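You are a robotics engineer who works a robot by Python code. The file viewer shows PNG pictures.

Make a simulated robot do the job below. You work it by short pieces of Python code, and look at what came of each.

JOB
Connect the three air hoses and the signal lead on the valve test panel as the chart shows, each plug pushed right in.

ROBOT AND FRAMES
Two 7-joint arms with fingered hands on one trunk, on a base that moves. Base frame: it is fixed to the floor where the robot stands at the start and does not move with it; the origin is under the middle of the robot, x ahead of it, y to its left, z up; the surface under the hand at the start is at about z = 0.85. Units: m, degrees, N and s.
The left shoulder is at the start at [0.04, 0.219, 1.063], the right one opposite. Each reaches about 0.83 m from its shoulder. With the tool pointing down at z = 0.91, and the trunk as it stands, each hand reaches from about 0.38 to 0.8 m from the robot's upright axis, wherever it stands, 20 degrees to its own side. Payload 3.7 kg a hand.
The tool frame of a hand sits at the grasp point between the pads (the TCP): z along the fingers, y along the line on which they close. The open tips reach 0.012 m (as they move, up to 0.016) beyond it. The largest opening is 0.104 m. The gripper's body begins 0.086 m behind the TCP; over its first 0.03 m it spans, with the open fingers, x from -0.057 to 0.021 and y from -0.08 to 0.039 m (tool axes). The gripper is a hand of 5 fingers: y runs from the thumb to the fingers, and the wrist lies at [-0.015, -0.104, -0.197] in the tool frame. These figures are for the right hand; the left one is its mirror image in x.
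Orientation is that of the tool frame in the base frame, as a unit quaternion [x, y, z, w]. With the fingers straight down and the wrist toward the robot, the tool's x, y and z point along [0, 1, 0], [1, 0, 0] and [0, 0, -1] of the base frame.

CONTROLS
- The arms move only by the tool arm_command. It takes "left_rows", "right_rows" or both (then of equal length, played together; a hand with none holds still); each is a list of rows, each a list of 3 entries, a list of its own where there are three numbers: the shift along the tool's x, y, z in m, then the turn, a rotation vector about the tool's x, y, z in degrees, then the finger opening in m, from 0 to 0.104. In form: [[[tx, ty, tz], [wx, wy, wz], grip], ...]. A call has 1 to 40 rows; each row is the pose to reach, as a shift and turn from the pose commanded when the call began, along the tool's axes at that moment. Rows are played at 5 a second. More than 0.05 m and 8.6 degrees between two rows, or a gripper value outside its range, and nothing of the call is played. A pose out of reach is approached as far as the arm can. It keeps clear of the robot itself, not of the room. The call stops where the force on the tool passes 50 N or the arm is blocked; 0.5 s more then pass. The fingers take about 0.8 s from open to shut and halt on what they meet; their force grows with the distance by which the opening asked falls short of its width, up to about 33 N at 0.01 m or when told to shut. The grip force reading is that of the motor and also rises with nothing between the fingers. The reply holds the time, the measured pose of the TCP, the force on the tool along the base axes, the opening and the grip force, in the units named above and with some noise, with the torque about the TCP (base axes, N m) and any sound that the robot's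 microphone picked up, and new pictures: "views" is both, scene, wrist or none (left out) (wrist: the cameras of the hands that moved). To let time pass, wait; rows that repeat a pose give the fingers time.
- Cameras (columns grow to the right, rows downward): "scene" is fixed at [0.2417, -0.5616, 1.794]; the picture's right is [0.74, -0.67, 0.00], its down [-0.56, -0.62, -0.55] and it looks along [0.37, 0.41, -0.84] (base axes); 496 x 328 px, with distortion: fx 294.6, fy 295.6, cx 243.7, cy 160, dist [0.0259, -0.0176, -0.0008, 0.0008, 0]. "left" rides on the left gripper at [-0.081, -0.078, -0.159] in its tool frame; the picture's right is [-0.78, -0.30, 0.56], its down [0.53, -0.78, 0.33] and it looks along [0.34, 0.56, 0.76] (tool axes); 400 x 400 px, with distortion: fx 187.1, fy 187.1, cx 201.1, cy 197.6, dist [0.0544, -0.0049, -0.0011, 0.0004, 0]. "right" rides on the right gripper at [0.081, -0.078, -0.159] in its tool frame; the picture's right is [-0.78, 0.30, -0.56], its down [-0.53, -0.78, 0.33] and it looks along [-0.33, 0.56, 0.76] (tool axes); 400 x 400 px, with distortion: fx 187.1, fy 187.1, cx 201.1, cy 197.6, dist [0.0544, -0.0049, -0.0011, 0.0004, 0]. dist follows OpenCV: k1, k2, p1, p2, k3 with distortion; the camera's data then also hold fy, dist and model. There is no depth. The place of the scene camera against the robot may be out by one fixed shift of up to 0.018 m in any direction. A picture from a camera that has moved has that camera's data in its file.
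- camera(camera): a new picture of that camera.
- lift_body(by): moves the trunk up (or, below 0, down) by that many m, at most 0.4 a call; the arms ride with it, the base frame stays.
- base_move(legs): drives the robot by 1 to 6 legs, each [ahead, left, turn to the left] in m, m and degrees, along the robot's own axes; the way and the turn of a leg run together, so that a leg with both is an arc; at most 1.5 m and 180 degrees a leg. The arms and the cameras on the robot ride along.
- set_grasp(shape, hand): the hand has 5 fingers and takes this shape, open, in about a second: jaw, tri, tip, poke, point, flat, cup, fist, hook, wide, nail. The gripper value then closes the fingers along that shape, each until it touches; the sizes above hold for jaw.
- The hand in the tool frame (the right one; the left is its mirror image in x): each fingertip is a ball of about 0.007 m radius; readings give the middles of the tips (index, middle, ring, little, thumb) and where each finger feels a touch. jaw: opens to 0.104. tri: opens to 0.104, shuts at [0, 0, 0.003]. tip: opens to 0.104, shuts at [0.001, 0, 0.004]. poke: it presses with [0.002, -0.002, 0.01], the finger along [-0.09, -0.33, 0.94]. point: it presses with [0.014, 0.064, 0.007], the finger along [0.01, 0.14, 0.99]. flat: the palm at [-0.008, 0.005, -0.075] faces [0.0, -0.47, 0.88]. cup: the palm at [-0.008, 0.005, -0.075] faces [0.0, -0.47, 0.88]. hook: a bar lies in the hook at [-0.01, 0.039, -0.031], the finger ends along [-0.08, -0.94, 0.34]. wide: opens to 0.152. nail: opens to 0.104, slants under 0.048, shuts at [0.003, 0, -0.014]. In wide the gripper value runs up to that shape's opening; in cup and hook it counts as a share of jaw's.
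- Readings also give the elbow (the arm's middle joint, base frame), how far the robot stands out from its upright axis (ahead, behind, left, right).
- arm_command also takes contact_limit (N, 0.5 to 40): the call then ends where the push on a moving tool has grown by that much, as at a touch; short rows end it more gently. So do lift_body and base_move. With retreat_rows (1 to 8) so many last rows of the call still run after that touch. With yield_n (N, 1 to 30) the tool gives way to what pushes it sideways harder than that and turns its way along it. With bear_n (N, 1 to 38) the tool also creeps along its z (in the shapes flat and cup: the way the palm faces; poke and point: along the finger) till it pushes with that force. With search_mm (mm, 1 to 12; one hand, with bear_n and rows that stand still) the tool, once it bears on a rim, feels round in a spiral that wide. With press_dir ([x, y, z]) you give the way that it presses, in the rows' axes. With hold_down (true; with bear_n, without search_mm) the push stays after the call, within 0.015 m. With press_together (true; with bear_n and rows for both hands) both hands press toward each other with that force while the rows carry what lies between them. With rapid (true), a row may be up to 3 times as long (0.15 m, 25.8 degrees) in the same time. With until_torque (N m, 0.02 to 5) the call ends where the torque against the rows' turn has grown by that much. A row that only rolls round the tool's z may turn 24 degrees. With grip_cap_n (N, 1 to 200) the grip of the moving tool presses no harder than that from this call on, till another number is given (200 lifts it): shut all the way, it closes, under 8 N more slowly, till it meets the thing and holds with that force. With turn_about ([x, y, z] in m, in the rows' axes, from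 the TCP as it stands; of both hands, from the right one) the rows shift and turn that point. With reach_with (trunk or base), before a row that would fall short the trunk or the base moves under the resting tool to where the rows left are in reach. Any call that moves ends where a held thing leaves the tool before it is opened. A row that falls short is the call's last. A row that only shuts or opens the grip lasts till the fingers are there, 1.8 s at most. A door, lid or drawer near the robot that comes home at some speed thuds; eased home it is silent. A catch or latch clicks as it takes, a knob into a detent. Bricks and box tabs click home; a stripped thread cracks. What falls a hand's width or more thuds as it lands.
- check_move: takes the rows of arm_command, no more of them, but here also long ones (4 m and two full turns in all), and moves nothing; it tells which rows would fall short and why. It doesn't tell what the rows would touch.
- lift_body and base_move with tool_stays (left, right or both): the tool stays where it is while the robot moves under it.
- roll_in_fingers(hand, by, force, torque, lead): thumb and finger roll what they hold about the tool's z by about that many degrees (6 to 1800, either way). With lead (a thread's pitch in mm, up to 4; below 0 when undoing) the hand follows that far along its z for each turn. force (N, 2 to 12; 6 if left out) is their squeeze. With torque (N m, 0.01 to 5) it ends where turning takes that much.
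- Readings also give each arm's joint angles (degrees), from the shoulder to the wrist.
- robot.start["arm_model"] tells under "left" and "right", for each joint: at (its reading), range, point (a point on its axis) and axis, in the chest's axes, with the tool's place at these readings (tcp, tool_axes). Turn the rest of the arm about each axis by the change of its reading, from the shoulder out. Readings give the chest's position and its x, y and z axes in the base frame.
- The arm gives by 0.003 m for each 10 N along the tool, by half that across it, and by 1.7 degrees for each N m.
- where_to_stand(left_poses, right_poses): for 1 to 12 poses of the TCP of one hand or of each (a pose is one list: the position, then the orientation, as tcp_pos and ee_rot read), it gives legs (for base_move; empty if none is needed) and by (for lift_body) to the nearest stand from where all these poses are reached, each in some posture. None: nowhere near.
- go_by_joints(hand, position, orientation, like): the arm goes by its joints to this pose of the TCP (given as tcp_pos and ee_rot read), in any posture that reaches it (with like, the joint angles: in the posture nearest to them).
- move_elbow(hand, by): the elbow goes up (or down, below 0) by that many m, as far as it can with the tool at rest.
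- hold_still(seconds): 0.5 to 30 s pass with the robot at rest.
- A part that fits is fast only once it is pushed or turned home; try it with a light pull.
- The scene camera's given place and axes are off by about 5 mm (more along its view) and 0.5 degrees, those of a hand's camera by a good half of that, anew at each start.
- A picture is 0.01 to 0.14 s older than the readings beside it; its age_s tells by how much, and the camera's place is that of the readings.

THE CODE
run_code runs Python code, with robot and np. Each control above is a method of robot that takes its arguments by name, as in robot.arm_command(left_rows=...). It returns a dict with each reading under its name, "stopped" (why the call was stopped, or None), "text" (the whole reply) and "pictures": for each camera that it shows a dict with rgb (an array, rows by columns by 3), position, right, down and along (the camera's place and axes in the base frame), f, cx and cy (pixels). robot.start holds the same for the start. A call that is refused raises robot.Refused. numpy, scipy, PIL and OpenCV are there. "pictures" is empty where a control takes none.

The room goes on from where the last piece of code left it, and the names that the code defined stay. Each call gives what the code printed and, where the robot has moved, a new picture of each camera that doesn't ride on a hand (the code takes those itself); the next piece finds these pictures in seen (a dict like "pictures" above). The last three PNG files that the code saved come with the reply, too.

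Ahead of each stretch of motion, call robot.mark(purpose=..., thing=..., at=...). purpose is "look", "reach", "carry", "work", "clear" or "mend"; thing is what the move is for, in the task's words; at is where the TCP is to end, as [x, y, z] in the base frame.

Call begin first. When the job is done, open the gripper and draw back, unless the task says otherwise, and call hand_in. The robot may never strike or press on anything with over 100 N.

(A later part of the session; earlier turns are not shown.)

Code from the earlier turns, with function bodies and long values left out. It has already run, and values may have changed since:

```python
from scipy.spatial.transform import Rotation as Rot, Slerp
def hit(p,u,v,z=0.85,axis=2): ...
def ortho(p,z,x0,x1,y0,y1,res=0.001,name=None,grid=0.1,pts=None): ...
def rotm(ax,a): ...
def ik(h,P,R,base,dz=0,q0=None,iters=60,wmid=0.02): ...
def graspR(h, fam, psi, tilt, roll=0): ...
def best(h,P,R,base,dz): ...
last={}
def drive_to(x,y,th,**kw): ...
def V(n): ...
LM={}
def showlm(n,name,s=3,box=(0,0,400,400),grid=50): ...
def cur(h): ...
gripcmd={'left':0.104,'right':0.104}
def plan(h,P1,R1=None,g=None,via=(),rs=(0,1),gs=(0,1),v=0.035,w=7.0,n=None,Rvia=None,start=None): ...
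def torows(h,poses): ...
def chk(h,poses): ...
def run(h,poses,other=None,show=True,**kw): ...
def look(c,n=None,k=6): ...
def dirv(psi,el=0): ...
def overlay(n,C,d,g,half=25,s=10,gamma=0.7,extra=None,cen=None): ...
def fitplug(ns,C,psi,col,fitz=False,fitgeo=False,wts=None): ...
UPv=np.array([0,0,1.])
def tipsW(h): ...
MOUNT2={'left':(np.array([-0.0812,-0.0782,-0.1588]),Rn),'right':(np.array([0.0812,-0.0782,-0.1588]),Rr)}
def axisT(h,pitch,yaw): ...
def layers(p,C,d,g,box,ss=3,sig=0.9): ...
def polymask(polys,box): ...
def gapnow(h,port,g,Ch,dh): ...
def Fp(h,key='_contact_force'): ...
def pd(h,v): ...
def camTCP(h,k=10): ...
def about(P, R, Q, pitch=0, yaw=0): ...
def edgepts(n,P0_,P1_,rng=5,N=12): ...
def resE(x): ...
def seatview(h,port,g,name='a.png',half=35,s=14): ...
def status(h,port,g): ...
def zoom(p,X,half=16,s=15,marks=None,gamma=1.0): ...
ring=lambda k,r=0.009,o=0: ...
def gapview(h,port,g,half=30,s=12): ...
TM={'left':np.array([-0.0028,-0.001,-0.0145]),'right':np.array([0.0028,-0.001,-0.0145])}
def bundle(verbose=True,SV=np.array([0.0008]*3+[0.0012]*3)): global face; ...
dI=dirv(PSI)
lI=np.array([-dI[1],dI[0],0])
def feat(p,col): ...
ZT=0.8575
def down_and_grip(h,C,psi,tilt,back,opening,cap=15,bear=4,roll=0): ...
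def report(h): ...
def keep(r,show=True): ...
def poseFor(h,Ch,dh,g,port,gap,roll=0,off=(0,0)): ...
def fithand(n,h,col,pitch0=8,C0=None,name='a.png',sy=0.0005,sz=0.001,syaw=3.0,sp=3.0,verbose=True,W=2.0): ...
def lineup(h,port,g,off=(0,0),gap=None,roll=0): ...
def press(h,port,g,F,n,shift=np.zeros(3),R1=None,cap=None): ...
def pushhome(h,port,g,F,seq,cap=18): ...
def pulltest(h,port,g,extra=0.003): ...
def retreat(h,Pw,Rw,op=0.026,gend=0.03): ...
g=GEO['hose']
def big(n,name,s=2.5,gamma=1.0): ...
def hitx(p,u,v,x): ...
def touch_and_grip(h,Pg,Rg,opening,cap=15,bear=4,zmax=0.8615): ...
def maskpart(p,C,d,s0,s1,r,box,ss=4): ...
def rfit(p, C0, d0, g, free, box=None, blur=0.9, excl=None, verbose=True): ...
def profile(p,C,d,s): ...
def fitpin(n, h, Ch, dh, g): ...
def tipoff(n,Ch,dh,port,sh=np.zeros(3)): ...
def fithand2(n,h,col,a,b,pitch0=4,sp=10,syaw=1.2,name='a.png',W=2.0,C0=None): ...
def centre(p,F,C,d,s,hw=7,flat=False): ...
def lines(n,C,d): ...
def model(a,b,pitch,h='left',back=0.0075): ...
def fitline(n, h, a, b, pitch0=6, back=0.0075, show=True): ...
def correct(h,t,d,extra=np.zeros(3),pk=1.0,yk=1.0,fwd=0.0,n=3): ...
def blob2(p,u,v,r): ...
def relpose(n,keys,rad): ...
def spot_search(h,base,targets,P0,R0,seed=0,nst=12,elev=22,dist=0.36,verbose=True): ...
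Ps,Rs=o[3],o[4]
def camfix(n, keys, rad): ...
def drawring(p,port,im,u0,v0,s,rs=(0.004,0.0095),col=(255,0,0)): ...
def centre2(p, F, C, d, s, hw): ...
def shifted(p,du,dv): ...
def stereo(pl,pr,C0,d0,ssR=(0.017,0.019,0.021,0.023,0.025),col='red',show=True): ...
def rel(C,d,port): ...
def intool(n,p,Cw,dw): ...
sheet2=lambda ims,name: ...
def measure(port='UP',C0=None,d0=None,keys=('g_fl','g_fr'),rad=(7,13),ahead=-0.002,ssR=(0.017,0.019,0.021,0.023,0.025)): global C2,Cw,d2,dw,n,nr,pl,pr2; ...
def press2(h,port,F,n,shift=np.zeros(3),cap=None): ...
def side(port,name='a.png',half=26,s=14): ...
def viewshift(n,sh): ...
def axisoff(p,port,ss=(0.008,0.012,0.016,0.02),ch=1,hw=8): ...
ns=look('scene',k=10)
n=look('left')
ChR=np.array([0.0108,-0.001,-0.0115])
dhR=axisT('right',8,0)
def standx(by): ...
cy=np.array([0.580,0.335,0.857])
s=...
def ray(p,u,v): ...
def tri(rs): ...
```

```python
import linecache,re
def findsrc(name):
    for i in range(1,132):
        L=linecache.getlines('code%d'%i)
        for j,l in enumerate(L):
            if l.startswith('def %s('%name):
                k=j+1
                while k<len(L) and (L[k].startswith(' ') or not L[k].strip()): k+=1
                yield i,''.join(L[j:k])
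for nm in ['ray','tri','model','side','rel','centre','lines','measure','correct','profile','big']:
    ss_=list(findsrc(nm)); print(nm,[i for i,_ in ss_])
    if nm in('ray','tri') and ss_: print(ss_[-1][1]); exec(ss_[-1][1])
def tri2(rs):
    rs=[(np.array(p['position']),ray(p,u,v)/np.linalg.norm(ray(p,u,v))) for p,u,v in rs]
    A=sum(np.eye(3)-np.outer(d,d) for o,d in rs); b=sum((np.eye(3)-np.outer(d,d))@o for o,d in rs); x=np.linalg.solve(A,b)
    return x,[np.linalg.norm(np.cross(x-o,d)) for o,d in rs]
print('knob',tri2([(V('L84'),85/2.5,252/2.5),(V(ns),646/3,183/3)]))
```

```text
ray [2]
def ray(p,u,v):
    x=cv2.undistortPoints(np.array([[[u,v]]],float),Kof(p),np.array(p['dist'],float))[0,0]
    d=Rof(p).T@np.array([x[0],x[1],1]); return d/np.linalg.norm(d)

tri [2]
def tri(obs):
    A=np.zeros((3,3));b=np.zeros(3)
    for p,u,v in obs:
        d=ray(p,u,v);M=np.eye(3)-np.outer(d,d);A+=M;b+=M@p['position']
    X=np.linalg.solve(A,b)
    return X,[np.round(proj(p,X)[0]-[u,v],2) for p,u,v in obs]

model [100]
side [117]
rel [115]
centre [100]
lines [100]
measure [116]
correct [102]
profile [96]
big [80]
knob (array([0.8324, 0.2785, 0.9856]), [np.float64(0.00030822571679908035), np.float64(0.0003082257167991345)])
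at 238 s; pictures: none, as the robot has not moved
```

```python
def base_T(b): 
    return np.array([b[0],b[1],0]),Rot.from_euler('z',b[2],degrees=True).as_matrix()
def move_base(P,R,b0,b1):
    t0,M0=base_T(b0); t1,M1=base_T(b1); return t1+M1@M0.T@(P-t0),M1@M0.T@R
def mirror(P,R,b):
    t,M=base_T(b); S_=M@np.diag([1,-1,1])@M.T; return t+S_@(P-t),S_@R@np.diag([-1,1,1])
def handpts(h,P,R):
    s=1 if h=='right' else -1; tc,Rm=MOUNT2[h]
    pts=np.array([[x*s,y,z] for x in(-0.058,0.024) for y in(-0.06,0.06) for z in(-0.129,-0.03)]+[[0,-0.03,-0.005],[0,0.03,-0.005],[-0.015*s,-0.104,-0.197],tc]); rad=np.r_[np.zeros(10),0.055,0.03]
    return P+pts@R.T,rad
def spotinfo(h,P,R,ports,base):
    tc,Rm=MOUNT2[h]; cam=P+R@tc; s=1 if h=='right' else -1
    for k in ports:
        D=LM[k]-cam; v=(R@Rm).T@D; print(k,'px %.0f %.0f'%(201+187*v[0]/v[2],198+187*v[1]/v[2]),'d %.2f el %.0f az %.0f'%(np.linalg.norm(D),np.degrees(np.arcsin(-D[2]/np.linalg.norm(D))),np.degrees(np.arctan2(D@dI,s*D@lI))))
    W,rad=handpts(h,P,R); f=(W-LM['A'])@dI+rad; z=W[:,2]-rad
    print('TCP',np.round(P,3),'cam',np.round(cam,3),'max fwd %.3f'%f.max(),'min z over panel %.3f'%z[f>-0.02].min(),'min z %.3f'%z.min())
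    q,e,m,pts=best(h,P,R,base,0.118); print('q',np.round(q),'e %.3f m %.0f'%(e,m),'elbow',np.round(pts[3],2),'wrist',np.round(pts[5],2))
b0=tuple(last['robot x, y, heading']); bY=(standx(0.24),0.24,-7.9)
Pm,Rm_=move_base(*mirror(Ps,Rs,b0),b0,bY)
spotinfo('left',Pm,Rm_,['A','DOWN'],bY)
tc=MOUNT2['left'][0]; cam=Pm+Rm_@tc
for yaw,tl in [(-10,0),(-15,0),(-20,0)]:
    R_=rotm(UPv,np.radians(yaw))@Rm_; cam2=cam+lI*0.085+UPv*0.025+dI*0.005; P_=cam2-R_@tc; print(yaw); spotinfo('left',P_,R_,['A','DOWN'],bY)
```

```text
A px 343 63 d 0.40 el 17 az 17
DOWN px 328 17 d 0.64 el 10 az 10
TCP [0.865 0.275 1.028] cam [0.698 0.375 1.014] max fwd 0.081 min z over panel 0.995 min z 0.984
q [ 70.  41. -74.  73. -23.  19.  55.] e 0.000 m 64 elbow [0.49 0.61 1.1 ] wrist [0.73 0.45 1.08]
-10
A px 328 95 d 0.48 el 17 az 13
DOWN px 311 68 d 0.72 el 11 az 8
TCP [0.861 0.331 1.053] cam [0.715 0.459 1.039] max fwd 0.081 min z over panel 1.020 min z 1.009
q [ 70.  43. -67.  62. -25.  43.  56.] e 0.000 m 60 elbow [0.49 0.62 1.11] wrist [0.76 0.52 1.11]
-15
A px 319 117 d 0.48 el 17 az 13
DOWN px 302 92 d 0.72 el 11 az 8
TCP [0.849 0.319 1.053] cam [0.715 0.459 1.039] max fwd 0.078 min z over panel 1.020 min z 1.009
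q [ 70.  42. -66.  60. -25.  49.  55.] e 0.000 m 58 elbow [0.49 0.62 1.1 ] wrist [0.77 0.52 1.11]
-20
A px 310 137 d 0.48 el 17 az 13
DOWN px 293 114 d 0.72 el 11 az 8
TCP [0.837 0.308 1.053] cam [0.715 0.459 1.039] max fwd 0.074 min z over panel 1.020 min z 1.009
q [ 82.  42. -89.  58.  -3.  52.  43.] e 0.000 m 56 elbow [0.5  0.62 1.14] wrist [0.77 0.52 1.11]
at 238 s; pictures: none, as the robot has not moved
```

```python
R_=rotm(UPv,np.radians(-10))@Rm_; cam2=cam+lI*0.085+UPv*0.025+dI*0.005; P_=cam2-R_@tc
PsL,RsL=move_base(P_,R_,bY,b0)
P,R=cur('left'); P1=P+dI*0.001; gripcmd['left']=0.026
posesL=[(P1,R,0.026)]+plan('left',PsL,RsL,0.03,via=[P+UPv*0.08-dI*0.04,P+UPv*0.2-dI*0.06],v=0.032,w=7,rs=(0.22,1),start=(P1,R))
psiY=75; RgY=graspR('right','I',psiY,9); PgY=np.array([cy[0],cy[1],ZT])-0.0065*dirv(psiY)-RgY@TM['right']
PiR,RiR=move_base(PgY-lI*0.07+UPv*0.11,RgY,bY,b0)
Pr,Rr=cur('right')
posesR=plan('right',PiR,RiR,0.0215,via=[Pr-dI*0.15+UPv*0.02],v=0.032,w=7,n=len(posesL))
print(len(posesL),len(posesR))
r=robot.check_move(left_rows=torows('left',posesL),right_rows=torows('right',posesR)); print(r['text'])
ql=np.array(last['left_joint angles']); qr=np.array(last['right_joint angles'])
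for (Pl_,Rl_,_),(Pr_,Rr_,_) in zip(posesL,posesR):
    ql,e,m,pl_=ik('left',Pl_,Rl_,b0,0.118,ql,iters=20); qr,e2,m2,pr_=ik('right',Pr_,Rr_,b0,0.118,qr,iters=20)
    Wl,rl=handpts('left',Pl_,Rl_); Wr,rr=handpts('right',Pr_,Rr_)
    Wl=np.vstack([Wl,np.linspace(pl_[3],pl_[5],4)]); rl=np.r_[rl,[0.06]*4]; Wr=np.vstack([Wr,np.linspace(pr_[3],pr_[5],4)]); rr=np.r_[rr,[0.06]*4]
    dd=(np.linalg.norm(Wl[:,None]-Wr[None],axis=2)-rl[:,None]-rr[None]).min()
    def low(W,r_): f=(W-LM['A'])@dI+r_; z=W[:,2]-r_; return (z[f>0].min() if (f>0).any() else 9),f.max()
    print(np.round(ql),np.round(qr),'gap %.2f'%dd,'L low %.3f fwd %.3f'%low(Wl,rl),'R low %.3f fwd %.3f'%low(Wr,rr),'e %.3f %.3f'%(e,e2))
```

```text
30 30
left hand would fall short: row 27, 28, 29, 30 (row 27: joint 3, 7 at its end (1 is at the shoulder); short by 0.006 m and 3.0 degrees; another posture of the arm reaches the last pose; with reach_with the robot looks for a place from which the rows are in reach)
left fingertips at the last pose, as now bent (base frame): [[0.78, -0.131, 1.061], [0.762, -0.094, 1.086], [0.77, -0.085, 1.099], [0.776, -0.078, 1.109], [0.784, -0.111, 1.05]]
right fingertips at the last pose, as now bent (base frame): [[0.525, -0.208, 0.967], [0.496, -0.217, 0.998], [0.488, -0.232, 1.003], [0.484, -0.244, 1.008], [0.482, -0.197, 0.968]]
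[ 82.  25. -97.  66.  56. -99. 138.] [ 77.  43. -88.  75.   5.  16.  36.] gap 0.19 L low 1.026 fwd 0.064 R low 0.995 fwd 0.076 e 0.000 0.000
[  83.   26.  -96.   69.   56. -100.  138.] [ 77.  45. -88.  81.   4.  11.  39.] gap 0.19 L low 1.036 fwd 0.059 R low 0.997 fwd 0.066 e 0.000 0.000
[  86.   27.  -97.   73.   58. -102.  140.] [ 78.  48. -88.  87.   4.   5.  41.] gap 0.19 L low 1.057 fwd 0.050 R low 1.016 fwd 0.055 e 0.000 0.000
[  91.   29. -100.   78.   62. -104.  141.] [ 79.  49. -89.  92.   6.  -1.  43.] gap 0.19 L low 1.084 fwd 0.039 R low 1.017 fwd 0.046 e 0.000 0.000
[  93.   31. -103.   84.   59. -103.  140.] [ 79.  51. -90.  96.   9.  -7.  43.] gap 0.18 L low 1.094 fwd 0.022 R low 1.045 fwd 0.038 e 0.000 0.000
[  95.   32. -104.   89.   55. -103.  139.] [ 79.  51. -89. 100.  12. -12.  43.] gap 0.17 L low 1.100 fwd 0.005 R low 1.051 fwd 0.030 e 0.000 0.000
[  95.   34. -104.   94.   50. -103.  136.] [ 78.  51. -87. 104.  15. -18.  42.] gap 0.17 L low 9.000 fwd -0.012 R low 1.110 fwd 0.023 e 0.000 0.000
[  94.   35. -104.   99.   45. -103.  133.] [ 76.  51. -84. 107.  18. -24.  41.] gap 0.17 L low 9.000 fwd -0.019 R low 1.108 fwd 0.016 e 0.000 0.000
[  93.   37. -102.  103.   38. -103.  129.] [ 74.  51. -81. 110.  20. -30.  41.] gap 0.16 L low 9.000 fwd -0.017 R low 1.105 fwd 0.010 e 0.000 0.000
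[  91.   40. -100.  107.   32. -103.  125.] [ 72.  50. -78. 112.  21. -36.  42.] gap 0.15 L low 9.000 fwd -0.015 R low 1.101 fwd 0.003 e 0.000 0.000
[  88.   42.  -98.  110.   25. -101.  119.] [ 70.  49. -75. 114.  21. -41.  43.] gap 0.14 L low 9.000 fwd -0.014 R low 9.000 fwd -0.003 e 0.000 0.000
[ 85.  45. -94. 113.  18. -99. 113.] [ 68.  48. -73. 116.  22. -47.  45.] gap 0.14 L low 9.000 fwd -0.013 R low 9.000 fwd -0.010 e 0.000 0.000
[ 81.  47. -90. 115.  11. -95. 107.] [ 67.  46. -71. 118.  22. -53.  47.] gap 0.14 L low 9.000 fwd -0.013 R low 9.000 fwd -0.017 e 0.000 0.000
[ 76.  50. -87. 117.   5. -91. 101.] [ 66.  44. -70. 119.  23. -58.  49.] gap 0.14 L low 9.000 fwd -0.013 R low 9.000 fwd -0.024 e 0.000 0.000
[ 72.  52. -83. 119.   1. -85.  96.] [ 66.  42. -69. 120.  23. -63.  51.] gap 0.13 L low 9.000 fwd -0.014 R low 9.000 fwd -0.031 e 0.000 0.000
[ 69.  54. -80. 120.  -3. -78.  92.] [ 66.  40. -69. 121.  23. -68.  54.] gap 0.12 L low 9.000 fwd -0.014 R low 9.000 fwd -0.039 e 0.000 0.000
[ 66.  57. -77. 120.  -6. -70.  88.] [ 66.  38. -69. 122.  24. -73.  57.] gap 0.12 L low 9.000 fwd -0.015 R low 9.000 fwd -0.047 e 0.000 0.000
[ 63.  59. -74. 119.  -8. -62.  85.] [ 67.  36. -70. 122.  25. -78.  61.] gap 0.11 L low 9.000 fwd -0.017 R low 9.000 fwd -0.055 e 0.000 0.000
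[ 61.  61. -72. 118. -11. -53.  82.] [ 68.  34. -71. 122.  26. -82.  65.] gap 0.11 L low 9.000 fwd -0.014 R low 9.000 fwd -0.064 e 0.000 0.000
[ 60.  62. -70. 117. -12. -44.  80.] [ 70.  32. -73. 122.  27. -85.  70.] gap 0.12 L low 9.000 fwd -0.007 R low 9.000 fwd -0.073 e 0.000 0.000
[ 58.  63. -69. 114. -14. -35.  77.] [ 72.  30. -76. 122.  29. -88.  75.] gap 0.12 L low 9.000 fwd -0.001 R low 9.000 fwd -0.083 e 0.000 0.000
[ 58.  64. -67. 111. -16. -26.  75.] [ 75.  28. -79. 122.  32. -90.  81.] gap 0.12 L low 1.131 fwd 0.005 R low 9.000 fwd -0.094 e 0.000 0.000
[ 58.  63. -66. 107. -17. -16.  73.] [ 78.  25. -82. 121.  35. -92.  88.] gap 0.13 L low 1.136 fwd 0.011 R low 9.000 fwd -0.105 e 0.000 0.000
[ 58.  63. -65. 103. -19.  -7.  71.] [ 81.  23. -86. 120.  38. -92.  94.] gap 0.14 L low 1.140 fwd 0.017 R low 9.000 fwd -0.117 e 0.000 0.000
[ 59.  61. -64.  98. -21.   2.  69.] [ 84.  20. -89. 119.  41. -92. 100.] gap 0.14 L low 1.082 fwd 0.023 R low 9.000 fwd -0.127 e 0.000 0.000
[ 61.  58. -64.  92. -22.  12.  67.] [ 87.  17. -92. 118.  44. -92. 106.] gap 0.15 L low 1.041 fwd 0.031 R low 9.000 fwd -0.135 e 0.000 0.000
[ 63.  55. -64.  84. -24.  22.  65.] [ 89.  14. -94. 117.  47. -92. 111.] gap 0.16 L low 1.042 fwd 0.039 R low 9.000 fwd -0.143 e 0.000 0.000
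[ 65.  50. -64.  76. -26.  32.  62.] [ 90.  11. -96. 116.  49. -92. 115.] gap 0.16 L low 1.042 fwd 0.050 R low 9.000 fwd -0.151 e 0.000 0.000
[ 67.  46. -63.  67. -28.  40.  59.] [ 90.   9. -97. 115.  50. -91. 117.] gap 0.16 L low 1.021 fwd 0.070 R low 9.000 fwd -0.157 e 0.000 0.000
[ 68.  43. -63.  62. -29.  44.  58.] [ 91.   8. -98. 114.  51. -91. 119.] gap 0.16 L low 1.020 fwd 0.081 R low 9.000 fwd -0.160 e 0.000 0.000
at 238 s; pictures: scene
```

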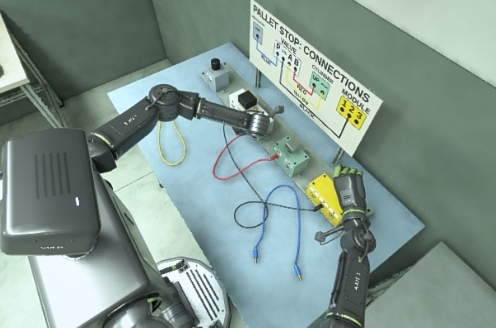

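```python
sl=Slerp([0,1],Rot.from_matrix([R,RsL]))
res=[]
for ax,ang in [(None,0)]+[(a_,s_) for a_ in ['up','left','fwd'] for s_ in (-25,-12,12,25)]:
    Rv=sl(0.7).as_matrix()
    if ax: Rv=rotm({'up':UPv,'left':lI,'fwd':dI}[ax],np.radians(ang))@Rv
    ps=[(P1,R,0.026)]+plan('left',PsL,RsL,0.03,via=[P+UPv*0.08-dI*0.04,P+UPv*0.2-dI*0.06],v=0.032,w=7.5,rs=(0.18,1),start=(P1,R),Rvia=[Rv])
    try: t=robot.check_move(left_rows=torows('left',ps))['text'].split('\n')[0]
    except Exception as e: t=str(e)
    print(ax,ang,len(ps),t[:150]); res.append((ax,ang,ps,t))
```

```text
None 0 28 left hand would fall short: row 25, 26, 27, 28 (row 25: joint 3, 7 at its end (1 is at the shoulder); short by 0.004 m and 2.0 degrees; another postur
up -25 28 every row is in reach
up -12 28 left hand would fall short: row 25, 26, 27, 28 (row 25: joint 3, 7 at its end (1 is at the shoulder); short by 0.014 m and 8.0 degrees; another postur
up 12 28 every row is in reach
up 25 28 every row is in reach
left -25 29 left hand would fall short: row 27, 28, 29 (row 27: joint 3, 7 at its end (1 is at the shoulder); short by 0.009 m and 4.0 degrees; another posture of
left -12 28 left hand would fall short: row 26, 27, 28 (row 26: joint 3, 7 at its end (1 is at the shoulder); short by 0.014 m and 6.0 degrees; another posture of
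left 12 28 every row is in reach
left 25 29 every row is in reach
fwd -25 28 left hand would fall short: row 24, 25, 26, 27, 28 (row 24: joint 3, 7 at its end (1 is at the shoulder); short by 0.012 m and 8.0 degrees; another po
fwd -12 28 left hand would fall short: row 25, 26, 27, 28 (row 25: joint 3, 7 at its end (1 is at the shoulder); short by 0.013 m and 7.0 degrees; another postur
fwd 12 28 every row is in reach
fwd 25 29 every row is in reach
at 238 s; pictures: scene
```

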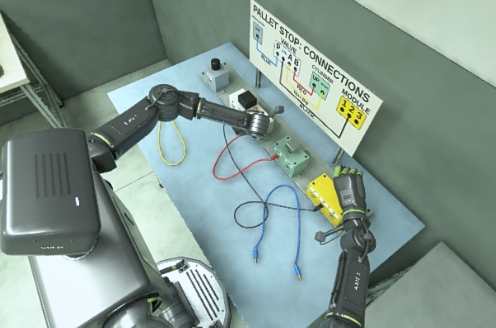

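```python
Rv=rotm(UPv,np.radians(14))@rotm(lI,np.radians(8))@sl(0.7).as_matrix()
posesL=[(P1,R,0.026)]+plan('left',PsL,RsL,0.03,via=[P+UPv*0.08-dI*0.04,P+UPv*0.2-dI*0.06],v=0.032,w=7.5,rs=(0.18,1),start=(P1,R),Rvia=[Rv])
posesR=plan('right',PiR,RiR,0.0215,via=[Pr-dI*0.15+UPv*0.02],v=0.032,w=7,n=len(posesL))
def both_check(posesL,posesR,b):
    t=robot.check_move(left_rows=torows('left',posesL),right_rows=torows('right',posesR))['text'].split('\n')[0]; print(len(posesL),t)
    ql=np.array(last['left_joint angles']); qr=np.array(last['right_joint angles']); o=[]
    for (Pl_,Rl_,_),(Pr_,Rr_,_) in zip(posesL,posesR):
        ql,e,m,pl_=ik('left',Pl_,Rl_,b,0.118,ql,iters=20); qr,e2,m2,pr_=ik('right',Pr_,Rr_,b,0.118,qr,iters=20)
        Wl,rl=handpts('left',Pl_,Rl_); Wr,rr=handpts('right',Pr_,Rr_)
        Wl=np.vstack([Wl,np.linspace(pl_[3],pl_[5],4)]); rl=np.r_[rl,[0.06]*4]; Wr=np.vstack([Wr,np.linspace(pr_[3],pr_[5],4)]); rr=np.r_[rr,[0.06]*4]
        dd=(np.linalg.norm(Wl[:,None]-Wr[None],axis=2)-rl[:,None]-rr[None]).min()
        def low(W,r_): f=(W-LM['A'])@dI+r_; z=W[:,2]-r_; return (z[f>0].min() if (f>0).any() else 9),-f.max()
        o.append([dd,*low(Wl,rl),*low(Wr,rr)])
    o=np.array(o).min(0); print('gap %.2f; L low over panel %.3f, fwd %.3f; R low %.3f, fwd %.3f'%(o[0],o[1],-o[2],o[3],-o[4])); return 'every row' in t,o
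ok,o=both_check(posesL,posesR,b0)
if ok and o[0]>0.08 and o[1]>1.0:
    robot.mark(purpose='clear',thing='red hose plug in B; right hand turns toward the yellow hose',at=[float(x) for x in PsL])
    r=run('left',posesL,other=posesR)
    n=look('left'); nr=look('right'); big(n,'a.png',2); big(nr,'b.png',2)
    ns=look('scene',k=10); big(ns,'c.png',3)
```

```text
28 every row is in reach
gap 0.11; L low over panel 1.020, fwd 0.081; R low 0.995, fwd 0.076
t 245.2 stopped: None
  left [0.7956, -0.1286, 1.0503] F [-0.4, -0.3, 0.4] T [0.01, 0.0, -0.01] w 0.0288 gf 0.0 q [61.0, 41.3, -49.4, 64.2, -42.4, 47.0, 63.9]
  right [0.5032, -0.2027, 0.9525] F [-0.3, -0.7, -0.1] T [0.02, 0.0, -0.02] w 0.0226 gf 0.0 q [74.7, 7.8, -85.0, 115.2, 38.7, -103.8, 107.8]
  >> left joints allow a turn about the tool's z of: [230.0, -300.0]
  >> right joints allow a turn about the tool's z of: [70.0, -260.0]
  err [-1.3  1.4 -3. ] [ 0.1  0.2 -0.1] elbow [0.4174, 0.1535, 1.0807]
at 245 s; pictures: scene, a.png, b.png, c.png
```

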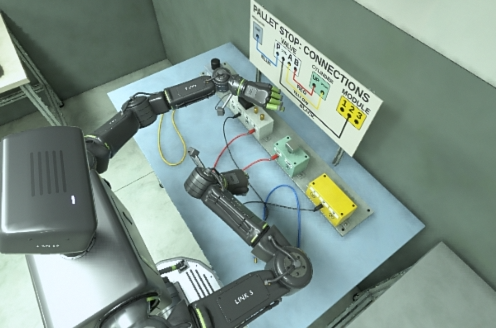

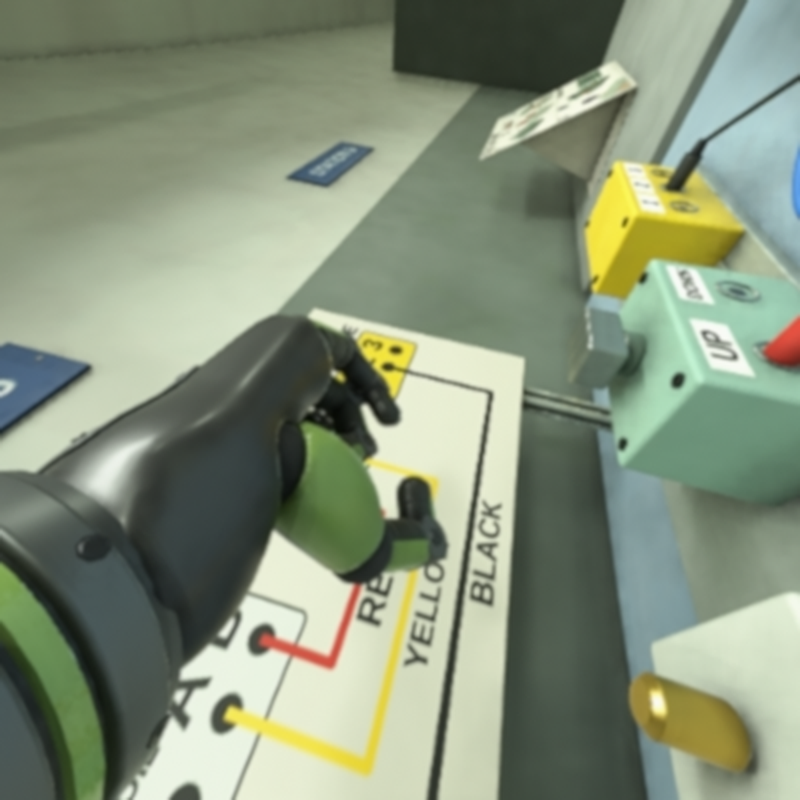

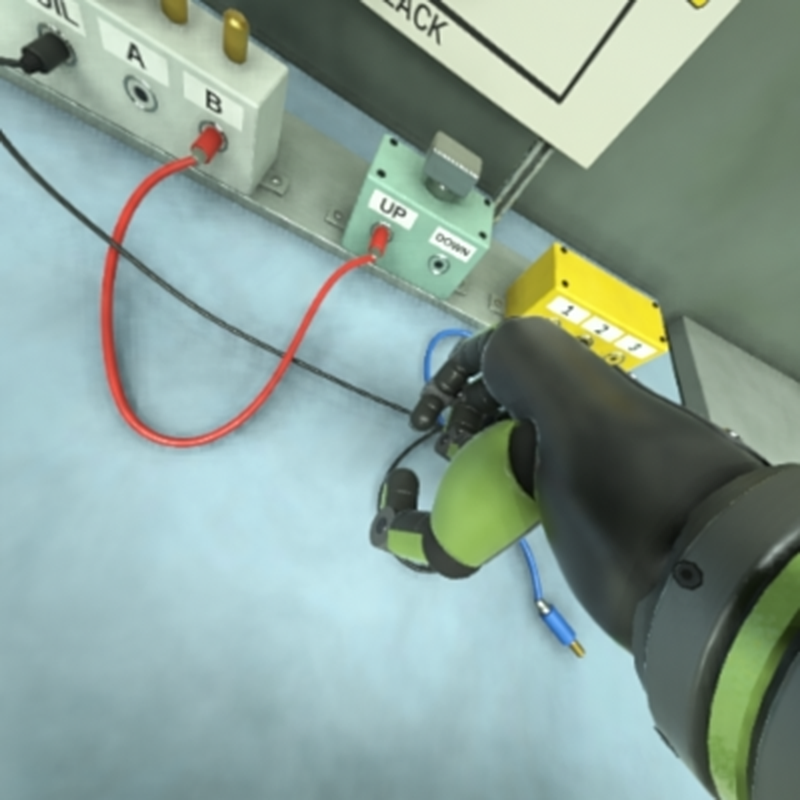

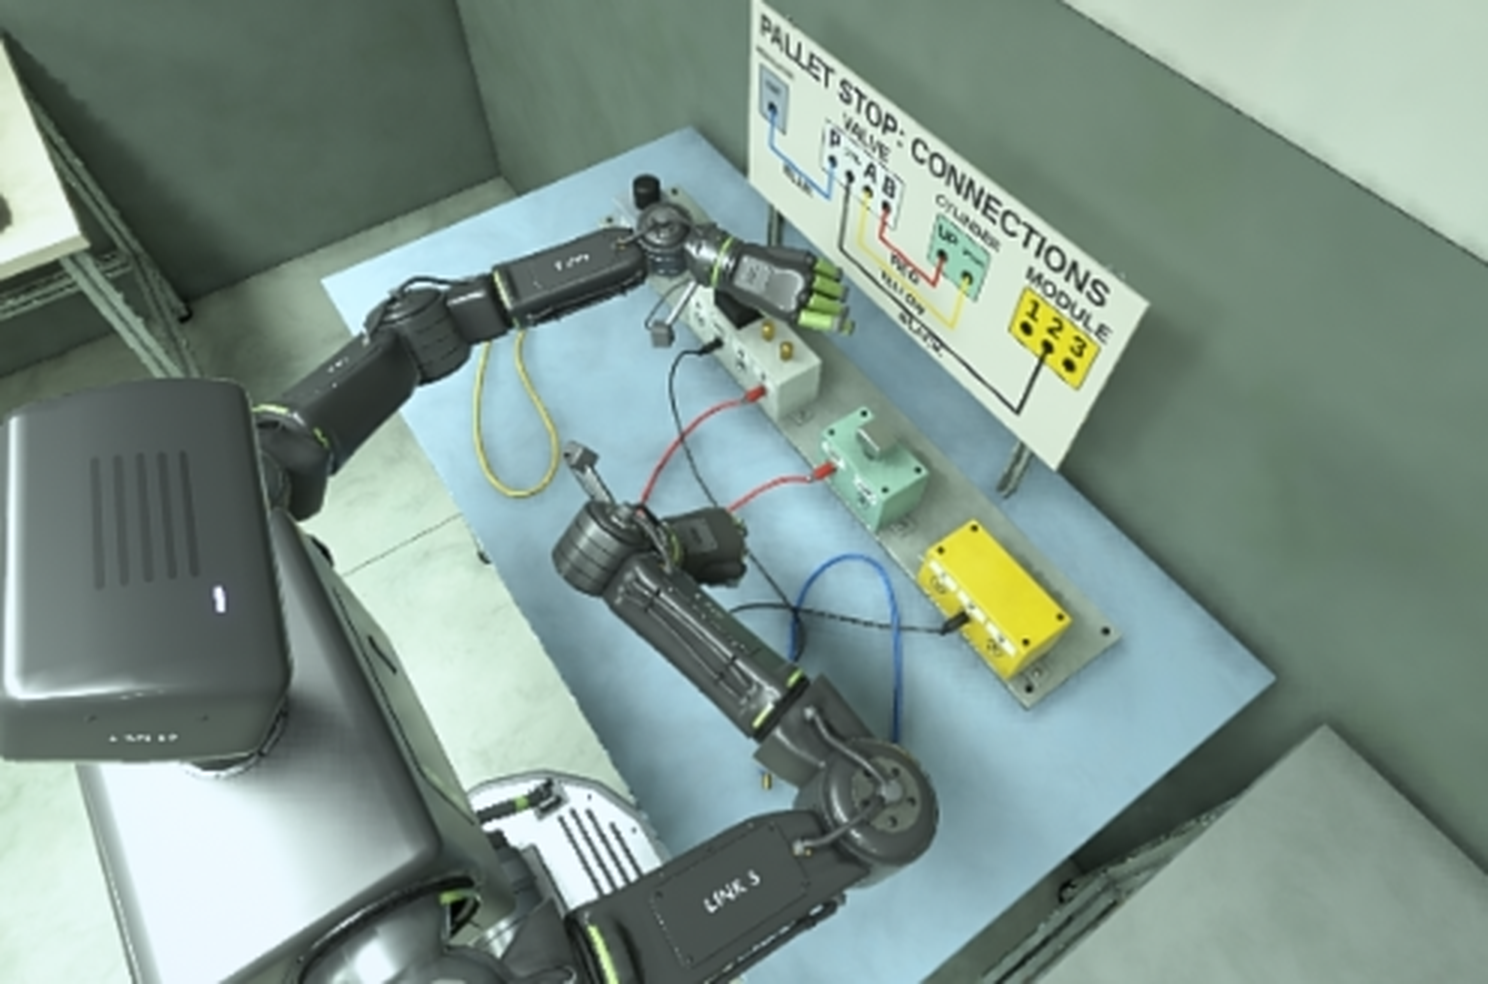

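```python
print({k:round(float((LM[k]-LM['A'])@dI),3) for k in ['c1','c3','cC','cP']},{k:round(float(LM[k][2]),3) for k in ['c1','cP']}, 'bench corner',hit(V(ns),88/3,247/3,0.85))
assert min((LM[k]-LM['A'])@dI for k in ['c1','c3','cC','cP'])>0.12
robot.mark(purpose='reach',thing='yellow hose, first plug',at=[float(x) for x in PgY])
r=drive_to(*bY); print(last['robot x, y, heading'])
nr=look('right'); big(nr,'b.png',2)
b1=fitplug([nr],cy,75,'yellow'); b2=fitplug([nr],np.array([0.615,0.307,0.857]),75,'yellow'); print(b1[0],b1[1],b1[3],b2[0],b2[1],b2[3])
sheet2([overlay(nr,b1[0],dirv(b1[1]),g,half=35,s=10),overlay(nr,b2[0],dirv(b2[1]),g,half=35,s=10)],'a.png')
n=look('left'); showlm(n,'c.png')
```

```text
{'c1': 0.166, 'c3': 0.167, 'cC': 0.167, 'cP': 0.167} {'c1': 1.114, 'cP': 1.114} bench corner [0.204  0.8714 0.85  ]
t 248.7 stopped: None
  left [0.8584, 0.3268, 1.0514] F [0.4, 0.0, -0.1] T [-0.01, 0.0, 0.01] w 0.0288 gf 0.0 q [61.0, 41.2, -49.4, 64.1, -42.4, 47.1, 64.0]
  right [0.5678, 0.2518, 0.9529] F [0.0, -0.3, 1.1] T [0.0, -0.01, -0.01] w 0.0226 gf 0.0 q [74.7, 7.8, -85.0, 115.1, 38.7, -103.8, 107.8]
[0.1576, 0.2338, -7.9]
[0.5755 0.3332 0.857 ] 74.49598088780493 35.59616269379905 [0.6154 0.3006 0.857 ] 72.57817625193593 16.069526998846303
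at 249 s; pictures: scene, b.png, a.png, c.png
```

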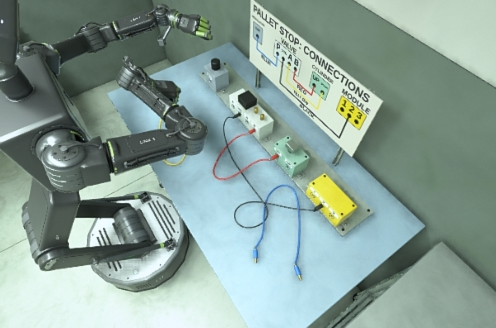

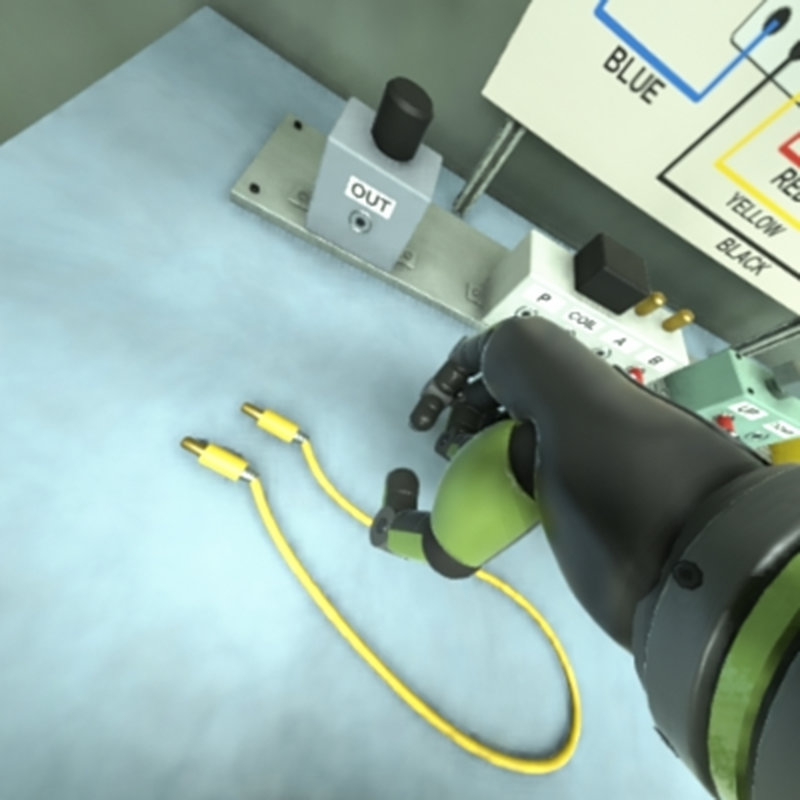

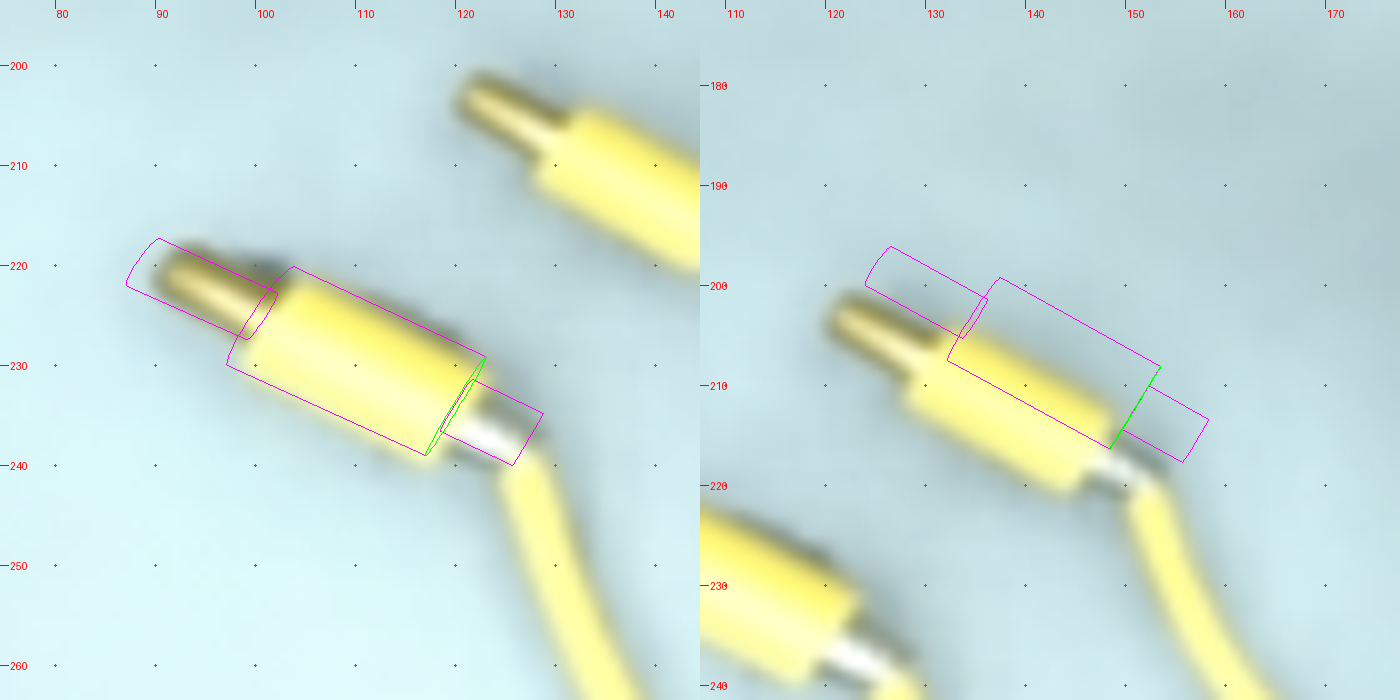

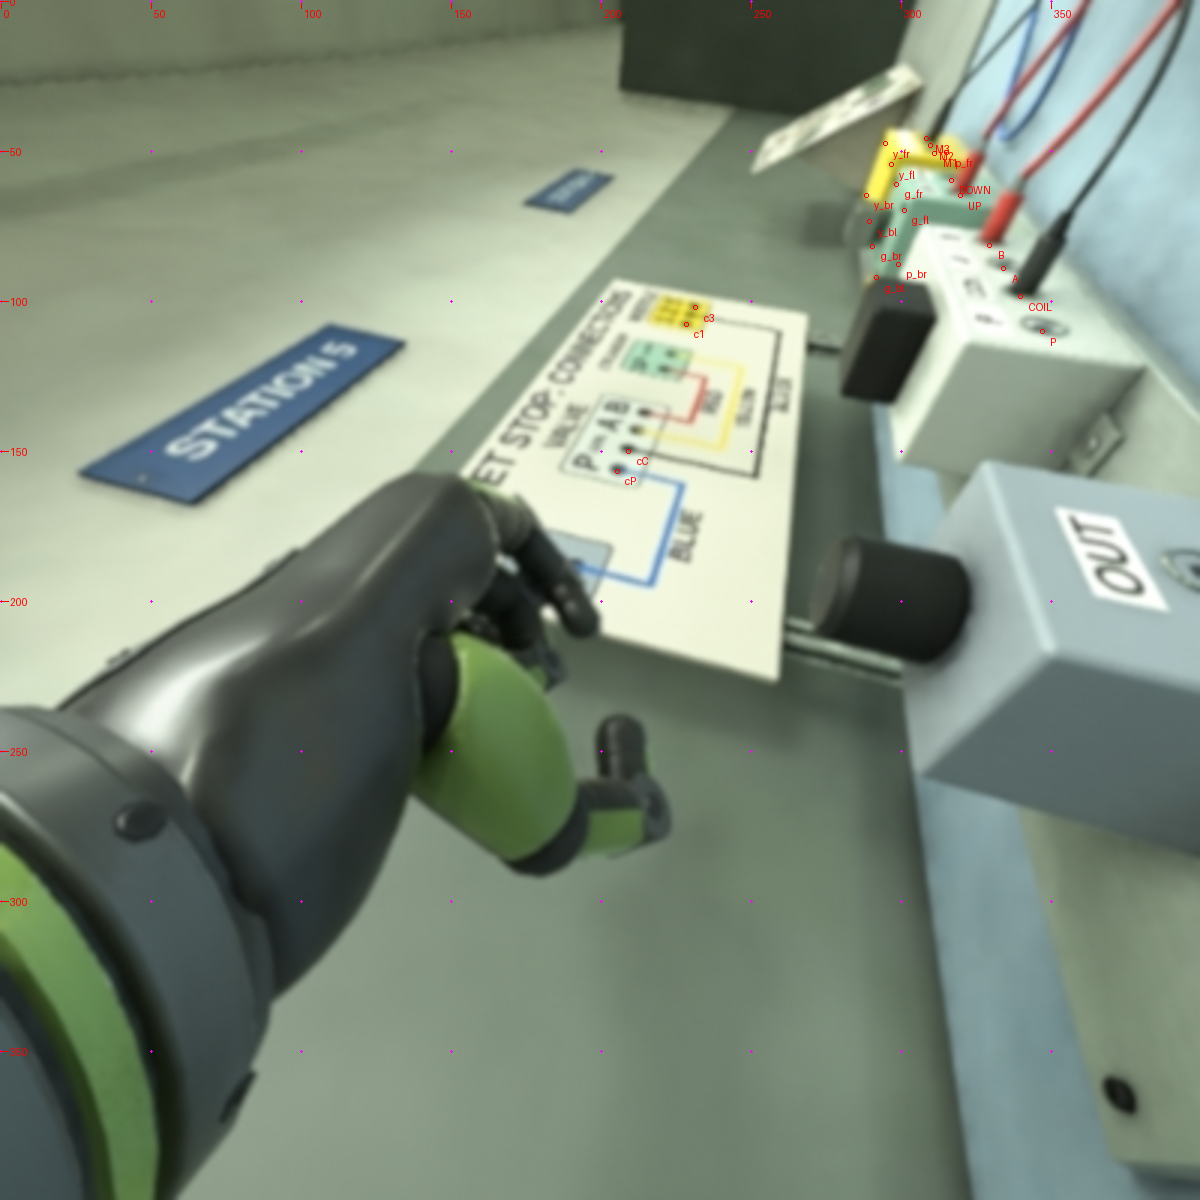

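```python
COL='yellow'
c=b1[0]-dirv(74.5)*0.001; psi=74.5
Rg=graspR('right','I',psi,9); Pg=np.array([c[0],c[1],ZT])-0.0065*dirv(psi)-Rg@TM['right']-0.001*Rg[:,1]
P,R=cur('right'); Pa=Pg+[0,0,0.018]
poses=plan('right',Pa,Rg,0.0215,via=[Pa+[0,0,0.05]],v=0.028)
chk('right',poses+[(Pg,Rg,0.0215)])
run('right',poses,show=False); report('right')
nr=look('right'); b=fitplug([nr],c,psi,'yellow'); P,R=cur('right'); print(b[0],b[1],b[3],'in tool',R.T@(b[0]-P),tipsW('right'))
overlay(nr,b[0],dirv(b[1]),g,half=50,s=8,extra=tipsW('right')).save('a.png')
```

```text
8 rows: every row is in reach
right fingertips at the last pose, as now bent (base frame): [[0.591, 0.32, 0.856], [0.565, 0.31, 0.888], [0.557, 0.295, 0.893], [0.553, 0.283, 0.898], [0.555, 0.33, 0.858]]
right tcp [0.5739, 0.3248, 0.8598] F [ 0.2  0.1 -0.3] w 0.0226 gf 0.0 touch None tips [0.0022, 0.0184, -0.0131] [0.0022, -0.019, -0.0151] q [65.4, -4.5, -93.9, 96.9, 27.4, -95.7, 110.2] stop None []
[0.5744 0.3334 0.857 ] 70.80605829705648 44.05086941003349 in tool [ 0.0078 -0.0018  0.0041] [array([0.5916, 0.32  , 0.8731]), array([0.5555, 0.3297, 0.875 ])]
at 251 s; pictures: scene, a.png
```

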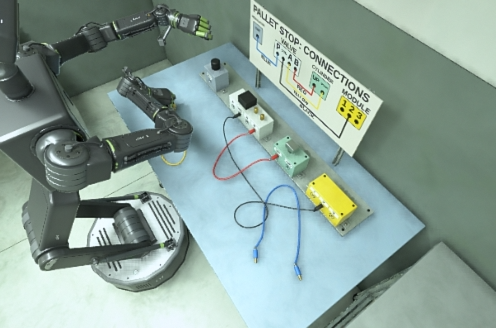

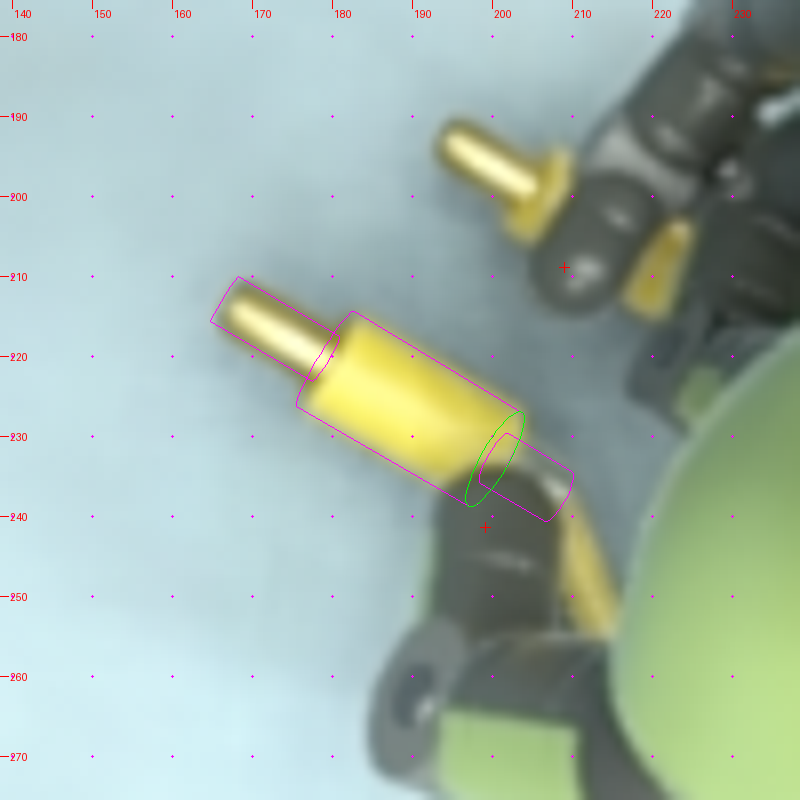

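```python
c=b[0].copy(); psi=72.5
Rg=graspR('right','I',psi,9); Pg=np.array([c[0],c[1],ZT])-0.0065*dirv(71)-Rg@TM['right']-0.0016*Rg[:,1]
print(R.T@(Pg-P))
ok=touch_and_grip('right',Pg,Rg,0.0215); print(ok); report('right')
nr=look('right'); b=fitplug([nr],c,psi,'yellow'); print(b[0],b[1],b[3])
overlay(nr,b[0],dirv(b[1]),g,half=40,s=10,extra=tipsW('right')).save('a.png')
```

```text
[-0.0013 -0.0029  0.0171]
stopped tips [array([0.588 , 0.3225, 0.8656]), array([0.5527, 0.3329, 0.8665])] touch None
False
right tcp [0.5709, 0.3274, 0.8513] F [-0.6  0.4  0.7] w 0.0223 gf 0.1 touch None tips [0.0027, 0.0178, -0.014] [0.0022, -0.019, -0.0151] q [64.0, -5.6, -94.4, 95.6, 26.2, -96.8, 112.0] stop stopped in row 4 (right hand): the force on the tool changed by as much as was asked; the commanded pose now lies on the row's line, as far along as the tool got []
[0.5753 0.3325 0.857 ] 76.31557960768522 42.48855386168292
at 252 s; pictures: scene, a.png
```

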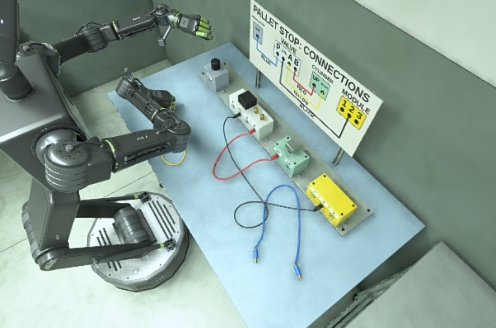

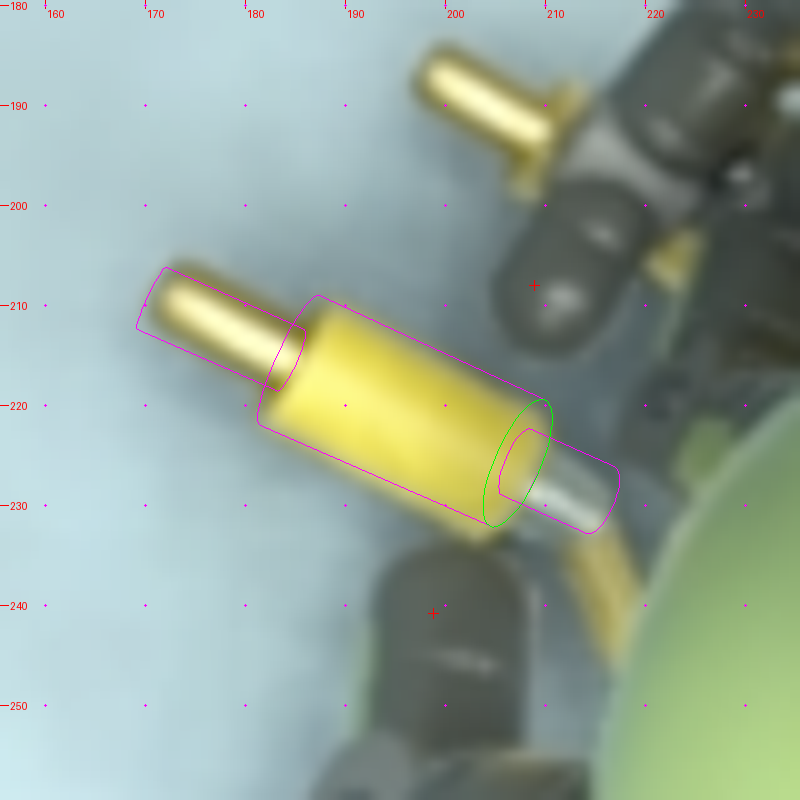

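```python
P,R=cur('right'); print(R.T@(b[0]-P))
Pg2=np.r_[P[:2],Pg[2]]+0.0005*Rg[:,1]
ok=touch_and_grip('right',Pg2,Rg,0.0215); print(ok); report('right')
nr=look('right'); b=fitplug([nr],c,psi,'yellow'); print(b[0],b[1],b[3])
overlay(nr,b[0],dirv(b[1]),g,half=40,s=10,extra=tipsW('right')).save('a.png')
```

```text
[ 0.007   0.0027 -0.0047]
stopped tips [array([0.5885, 0.3228, 0.8641]), array([0.5532, 0.3333, 0.8654])] touch None
False
right tcp [0.5713, 0.3278, 0.85] F [0.5 0.1 0.3] w 0.0223 gf 0.1 touch None tips [0.0027, 0.0178, -0.014] [0.0022, -0.019, -0.0151] q [63.7, -5.5, -94.2, 95.3, 26.3, -96.3, 111.7] stop stopped in row 4 (right hand): the force on the tool changed by as much as was asked; the commanded pose now lies on the row's line, as far along as the tool got []
[0.5755 0.3339 0.857 ] 75.69850764992539 42.46878472803837
at 253 s; pictures: scene, a.png
```

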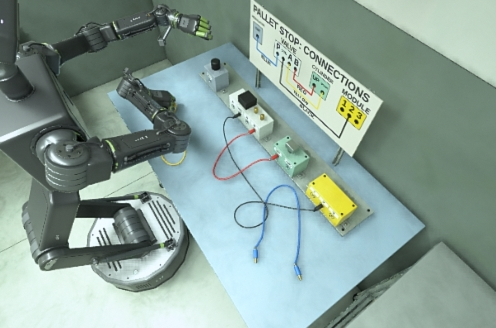

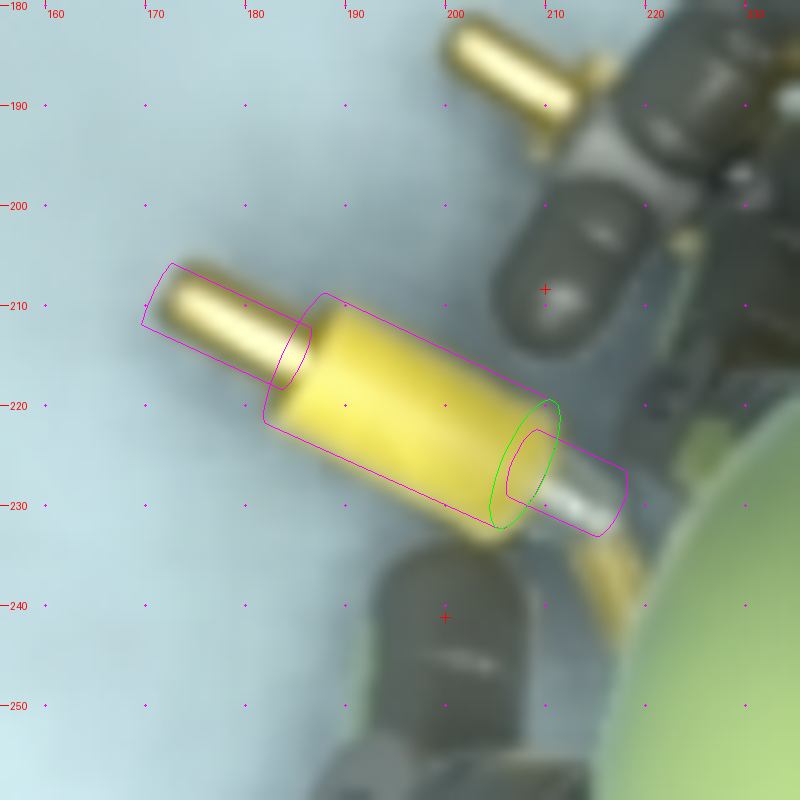

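```python
def touch_and_grip(h,Pg,Rg,opening,cap=15,bear=4,zmax=0.8600,lim=2.5):
    P,R=cur(h); H=P[2]-Pg[2]
    rows=[]; z=H
    while z>-0.006:
        z-=0.004 if z>0.009 else 0.0014
        rows.append((Pg+[0,0,z],Rg,opening))
    r=run(h,rows,contact_limit=lim,show=False)
    t=tipsW(h); print('stopped' if r['stopped'] else 'NO TOUCH','tips',t,'touch',r.get(h+'_touch'),'F',Fp(h))
    if (not r['stopped'] and Fp(h)[2]<2) or (t[0][2]+t[1][2])/2>zmax: return False
    P,R=cur(h)
    r=run(h,[(P,R,0.0)]*4,bear_n=bear,press_dir=pd(h,-UPv),grip_cap_n=cap,show=False)
    print('shut w',r[h+'_grip_width'],'gf',r[h+'_grasp_force'],'touch',r.get(h+'_touch'),'tips',r[h+'_fingertips'][0],r[h+'_fingertips'][4])
    return True
P,R=cur('right')
Pg2=np.r_[P[:2],Pg[2]]
ok=touch_and_grip('right',Pg2,Rg,0.0215,lim=6); print(ok); report('right')
nr=look('right'); b=fitplug([nr],c,psi,'yellow'); print(b[0],b[1],b[3])
overlay(nr,b[0],dirv(b[1]),g,half=45,s=9,extra=tipsW('right')).save('a.png')
```

```text
stopped tips [array([0.5892, 0.3223, 0.8568]), array([0.5539, 0.3328, 0.8579])] touch [None, None, None, None, [-0.0016, -0.0202, -0.0067]] F [-0.2 -0.3  2.2]
shut w 0.009 gf 14.9 touch [[0.0027, 0.0072, -0.0125], None, None, None, [0.0018, -0.0081, -0.0151]] tips [0.0042, 0.0105, -0.0138] [0.0027, -0.0138, -0.016]
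True
right tcp [0.5707, 0.3278, 0.8422] F [0.6 0.5 4.3] w 0.009 gf 14.9 touch [[0.0027, 0.0072, -0.0125], None, None, None, [0.0018, -0.0081, -0.0151]] tips [0.0042, 0.0105, -0.0138] [0.0027, -0.0138, -0.016] q [60.0, -5.5, -92.5, 94.3, 22.1, -96.8, 109.0] stop None []
[0.5725 0.3357 0.857 ] 78.4398908824167 37.85727552888275
at 258 s; pictures: scene, a.png
```

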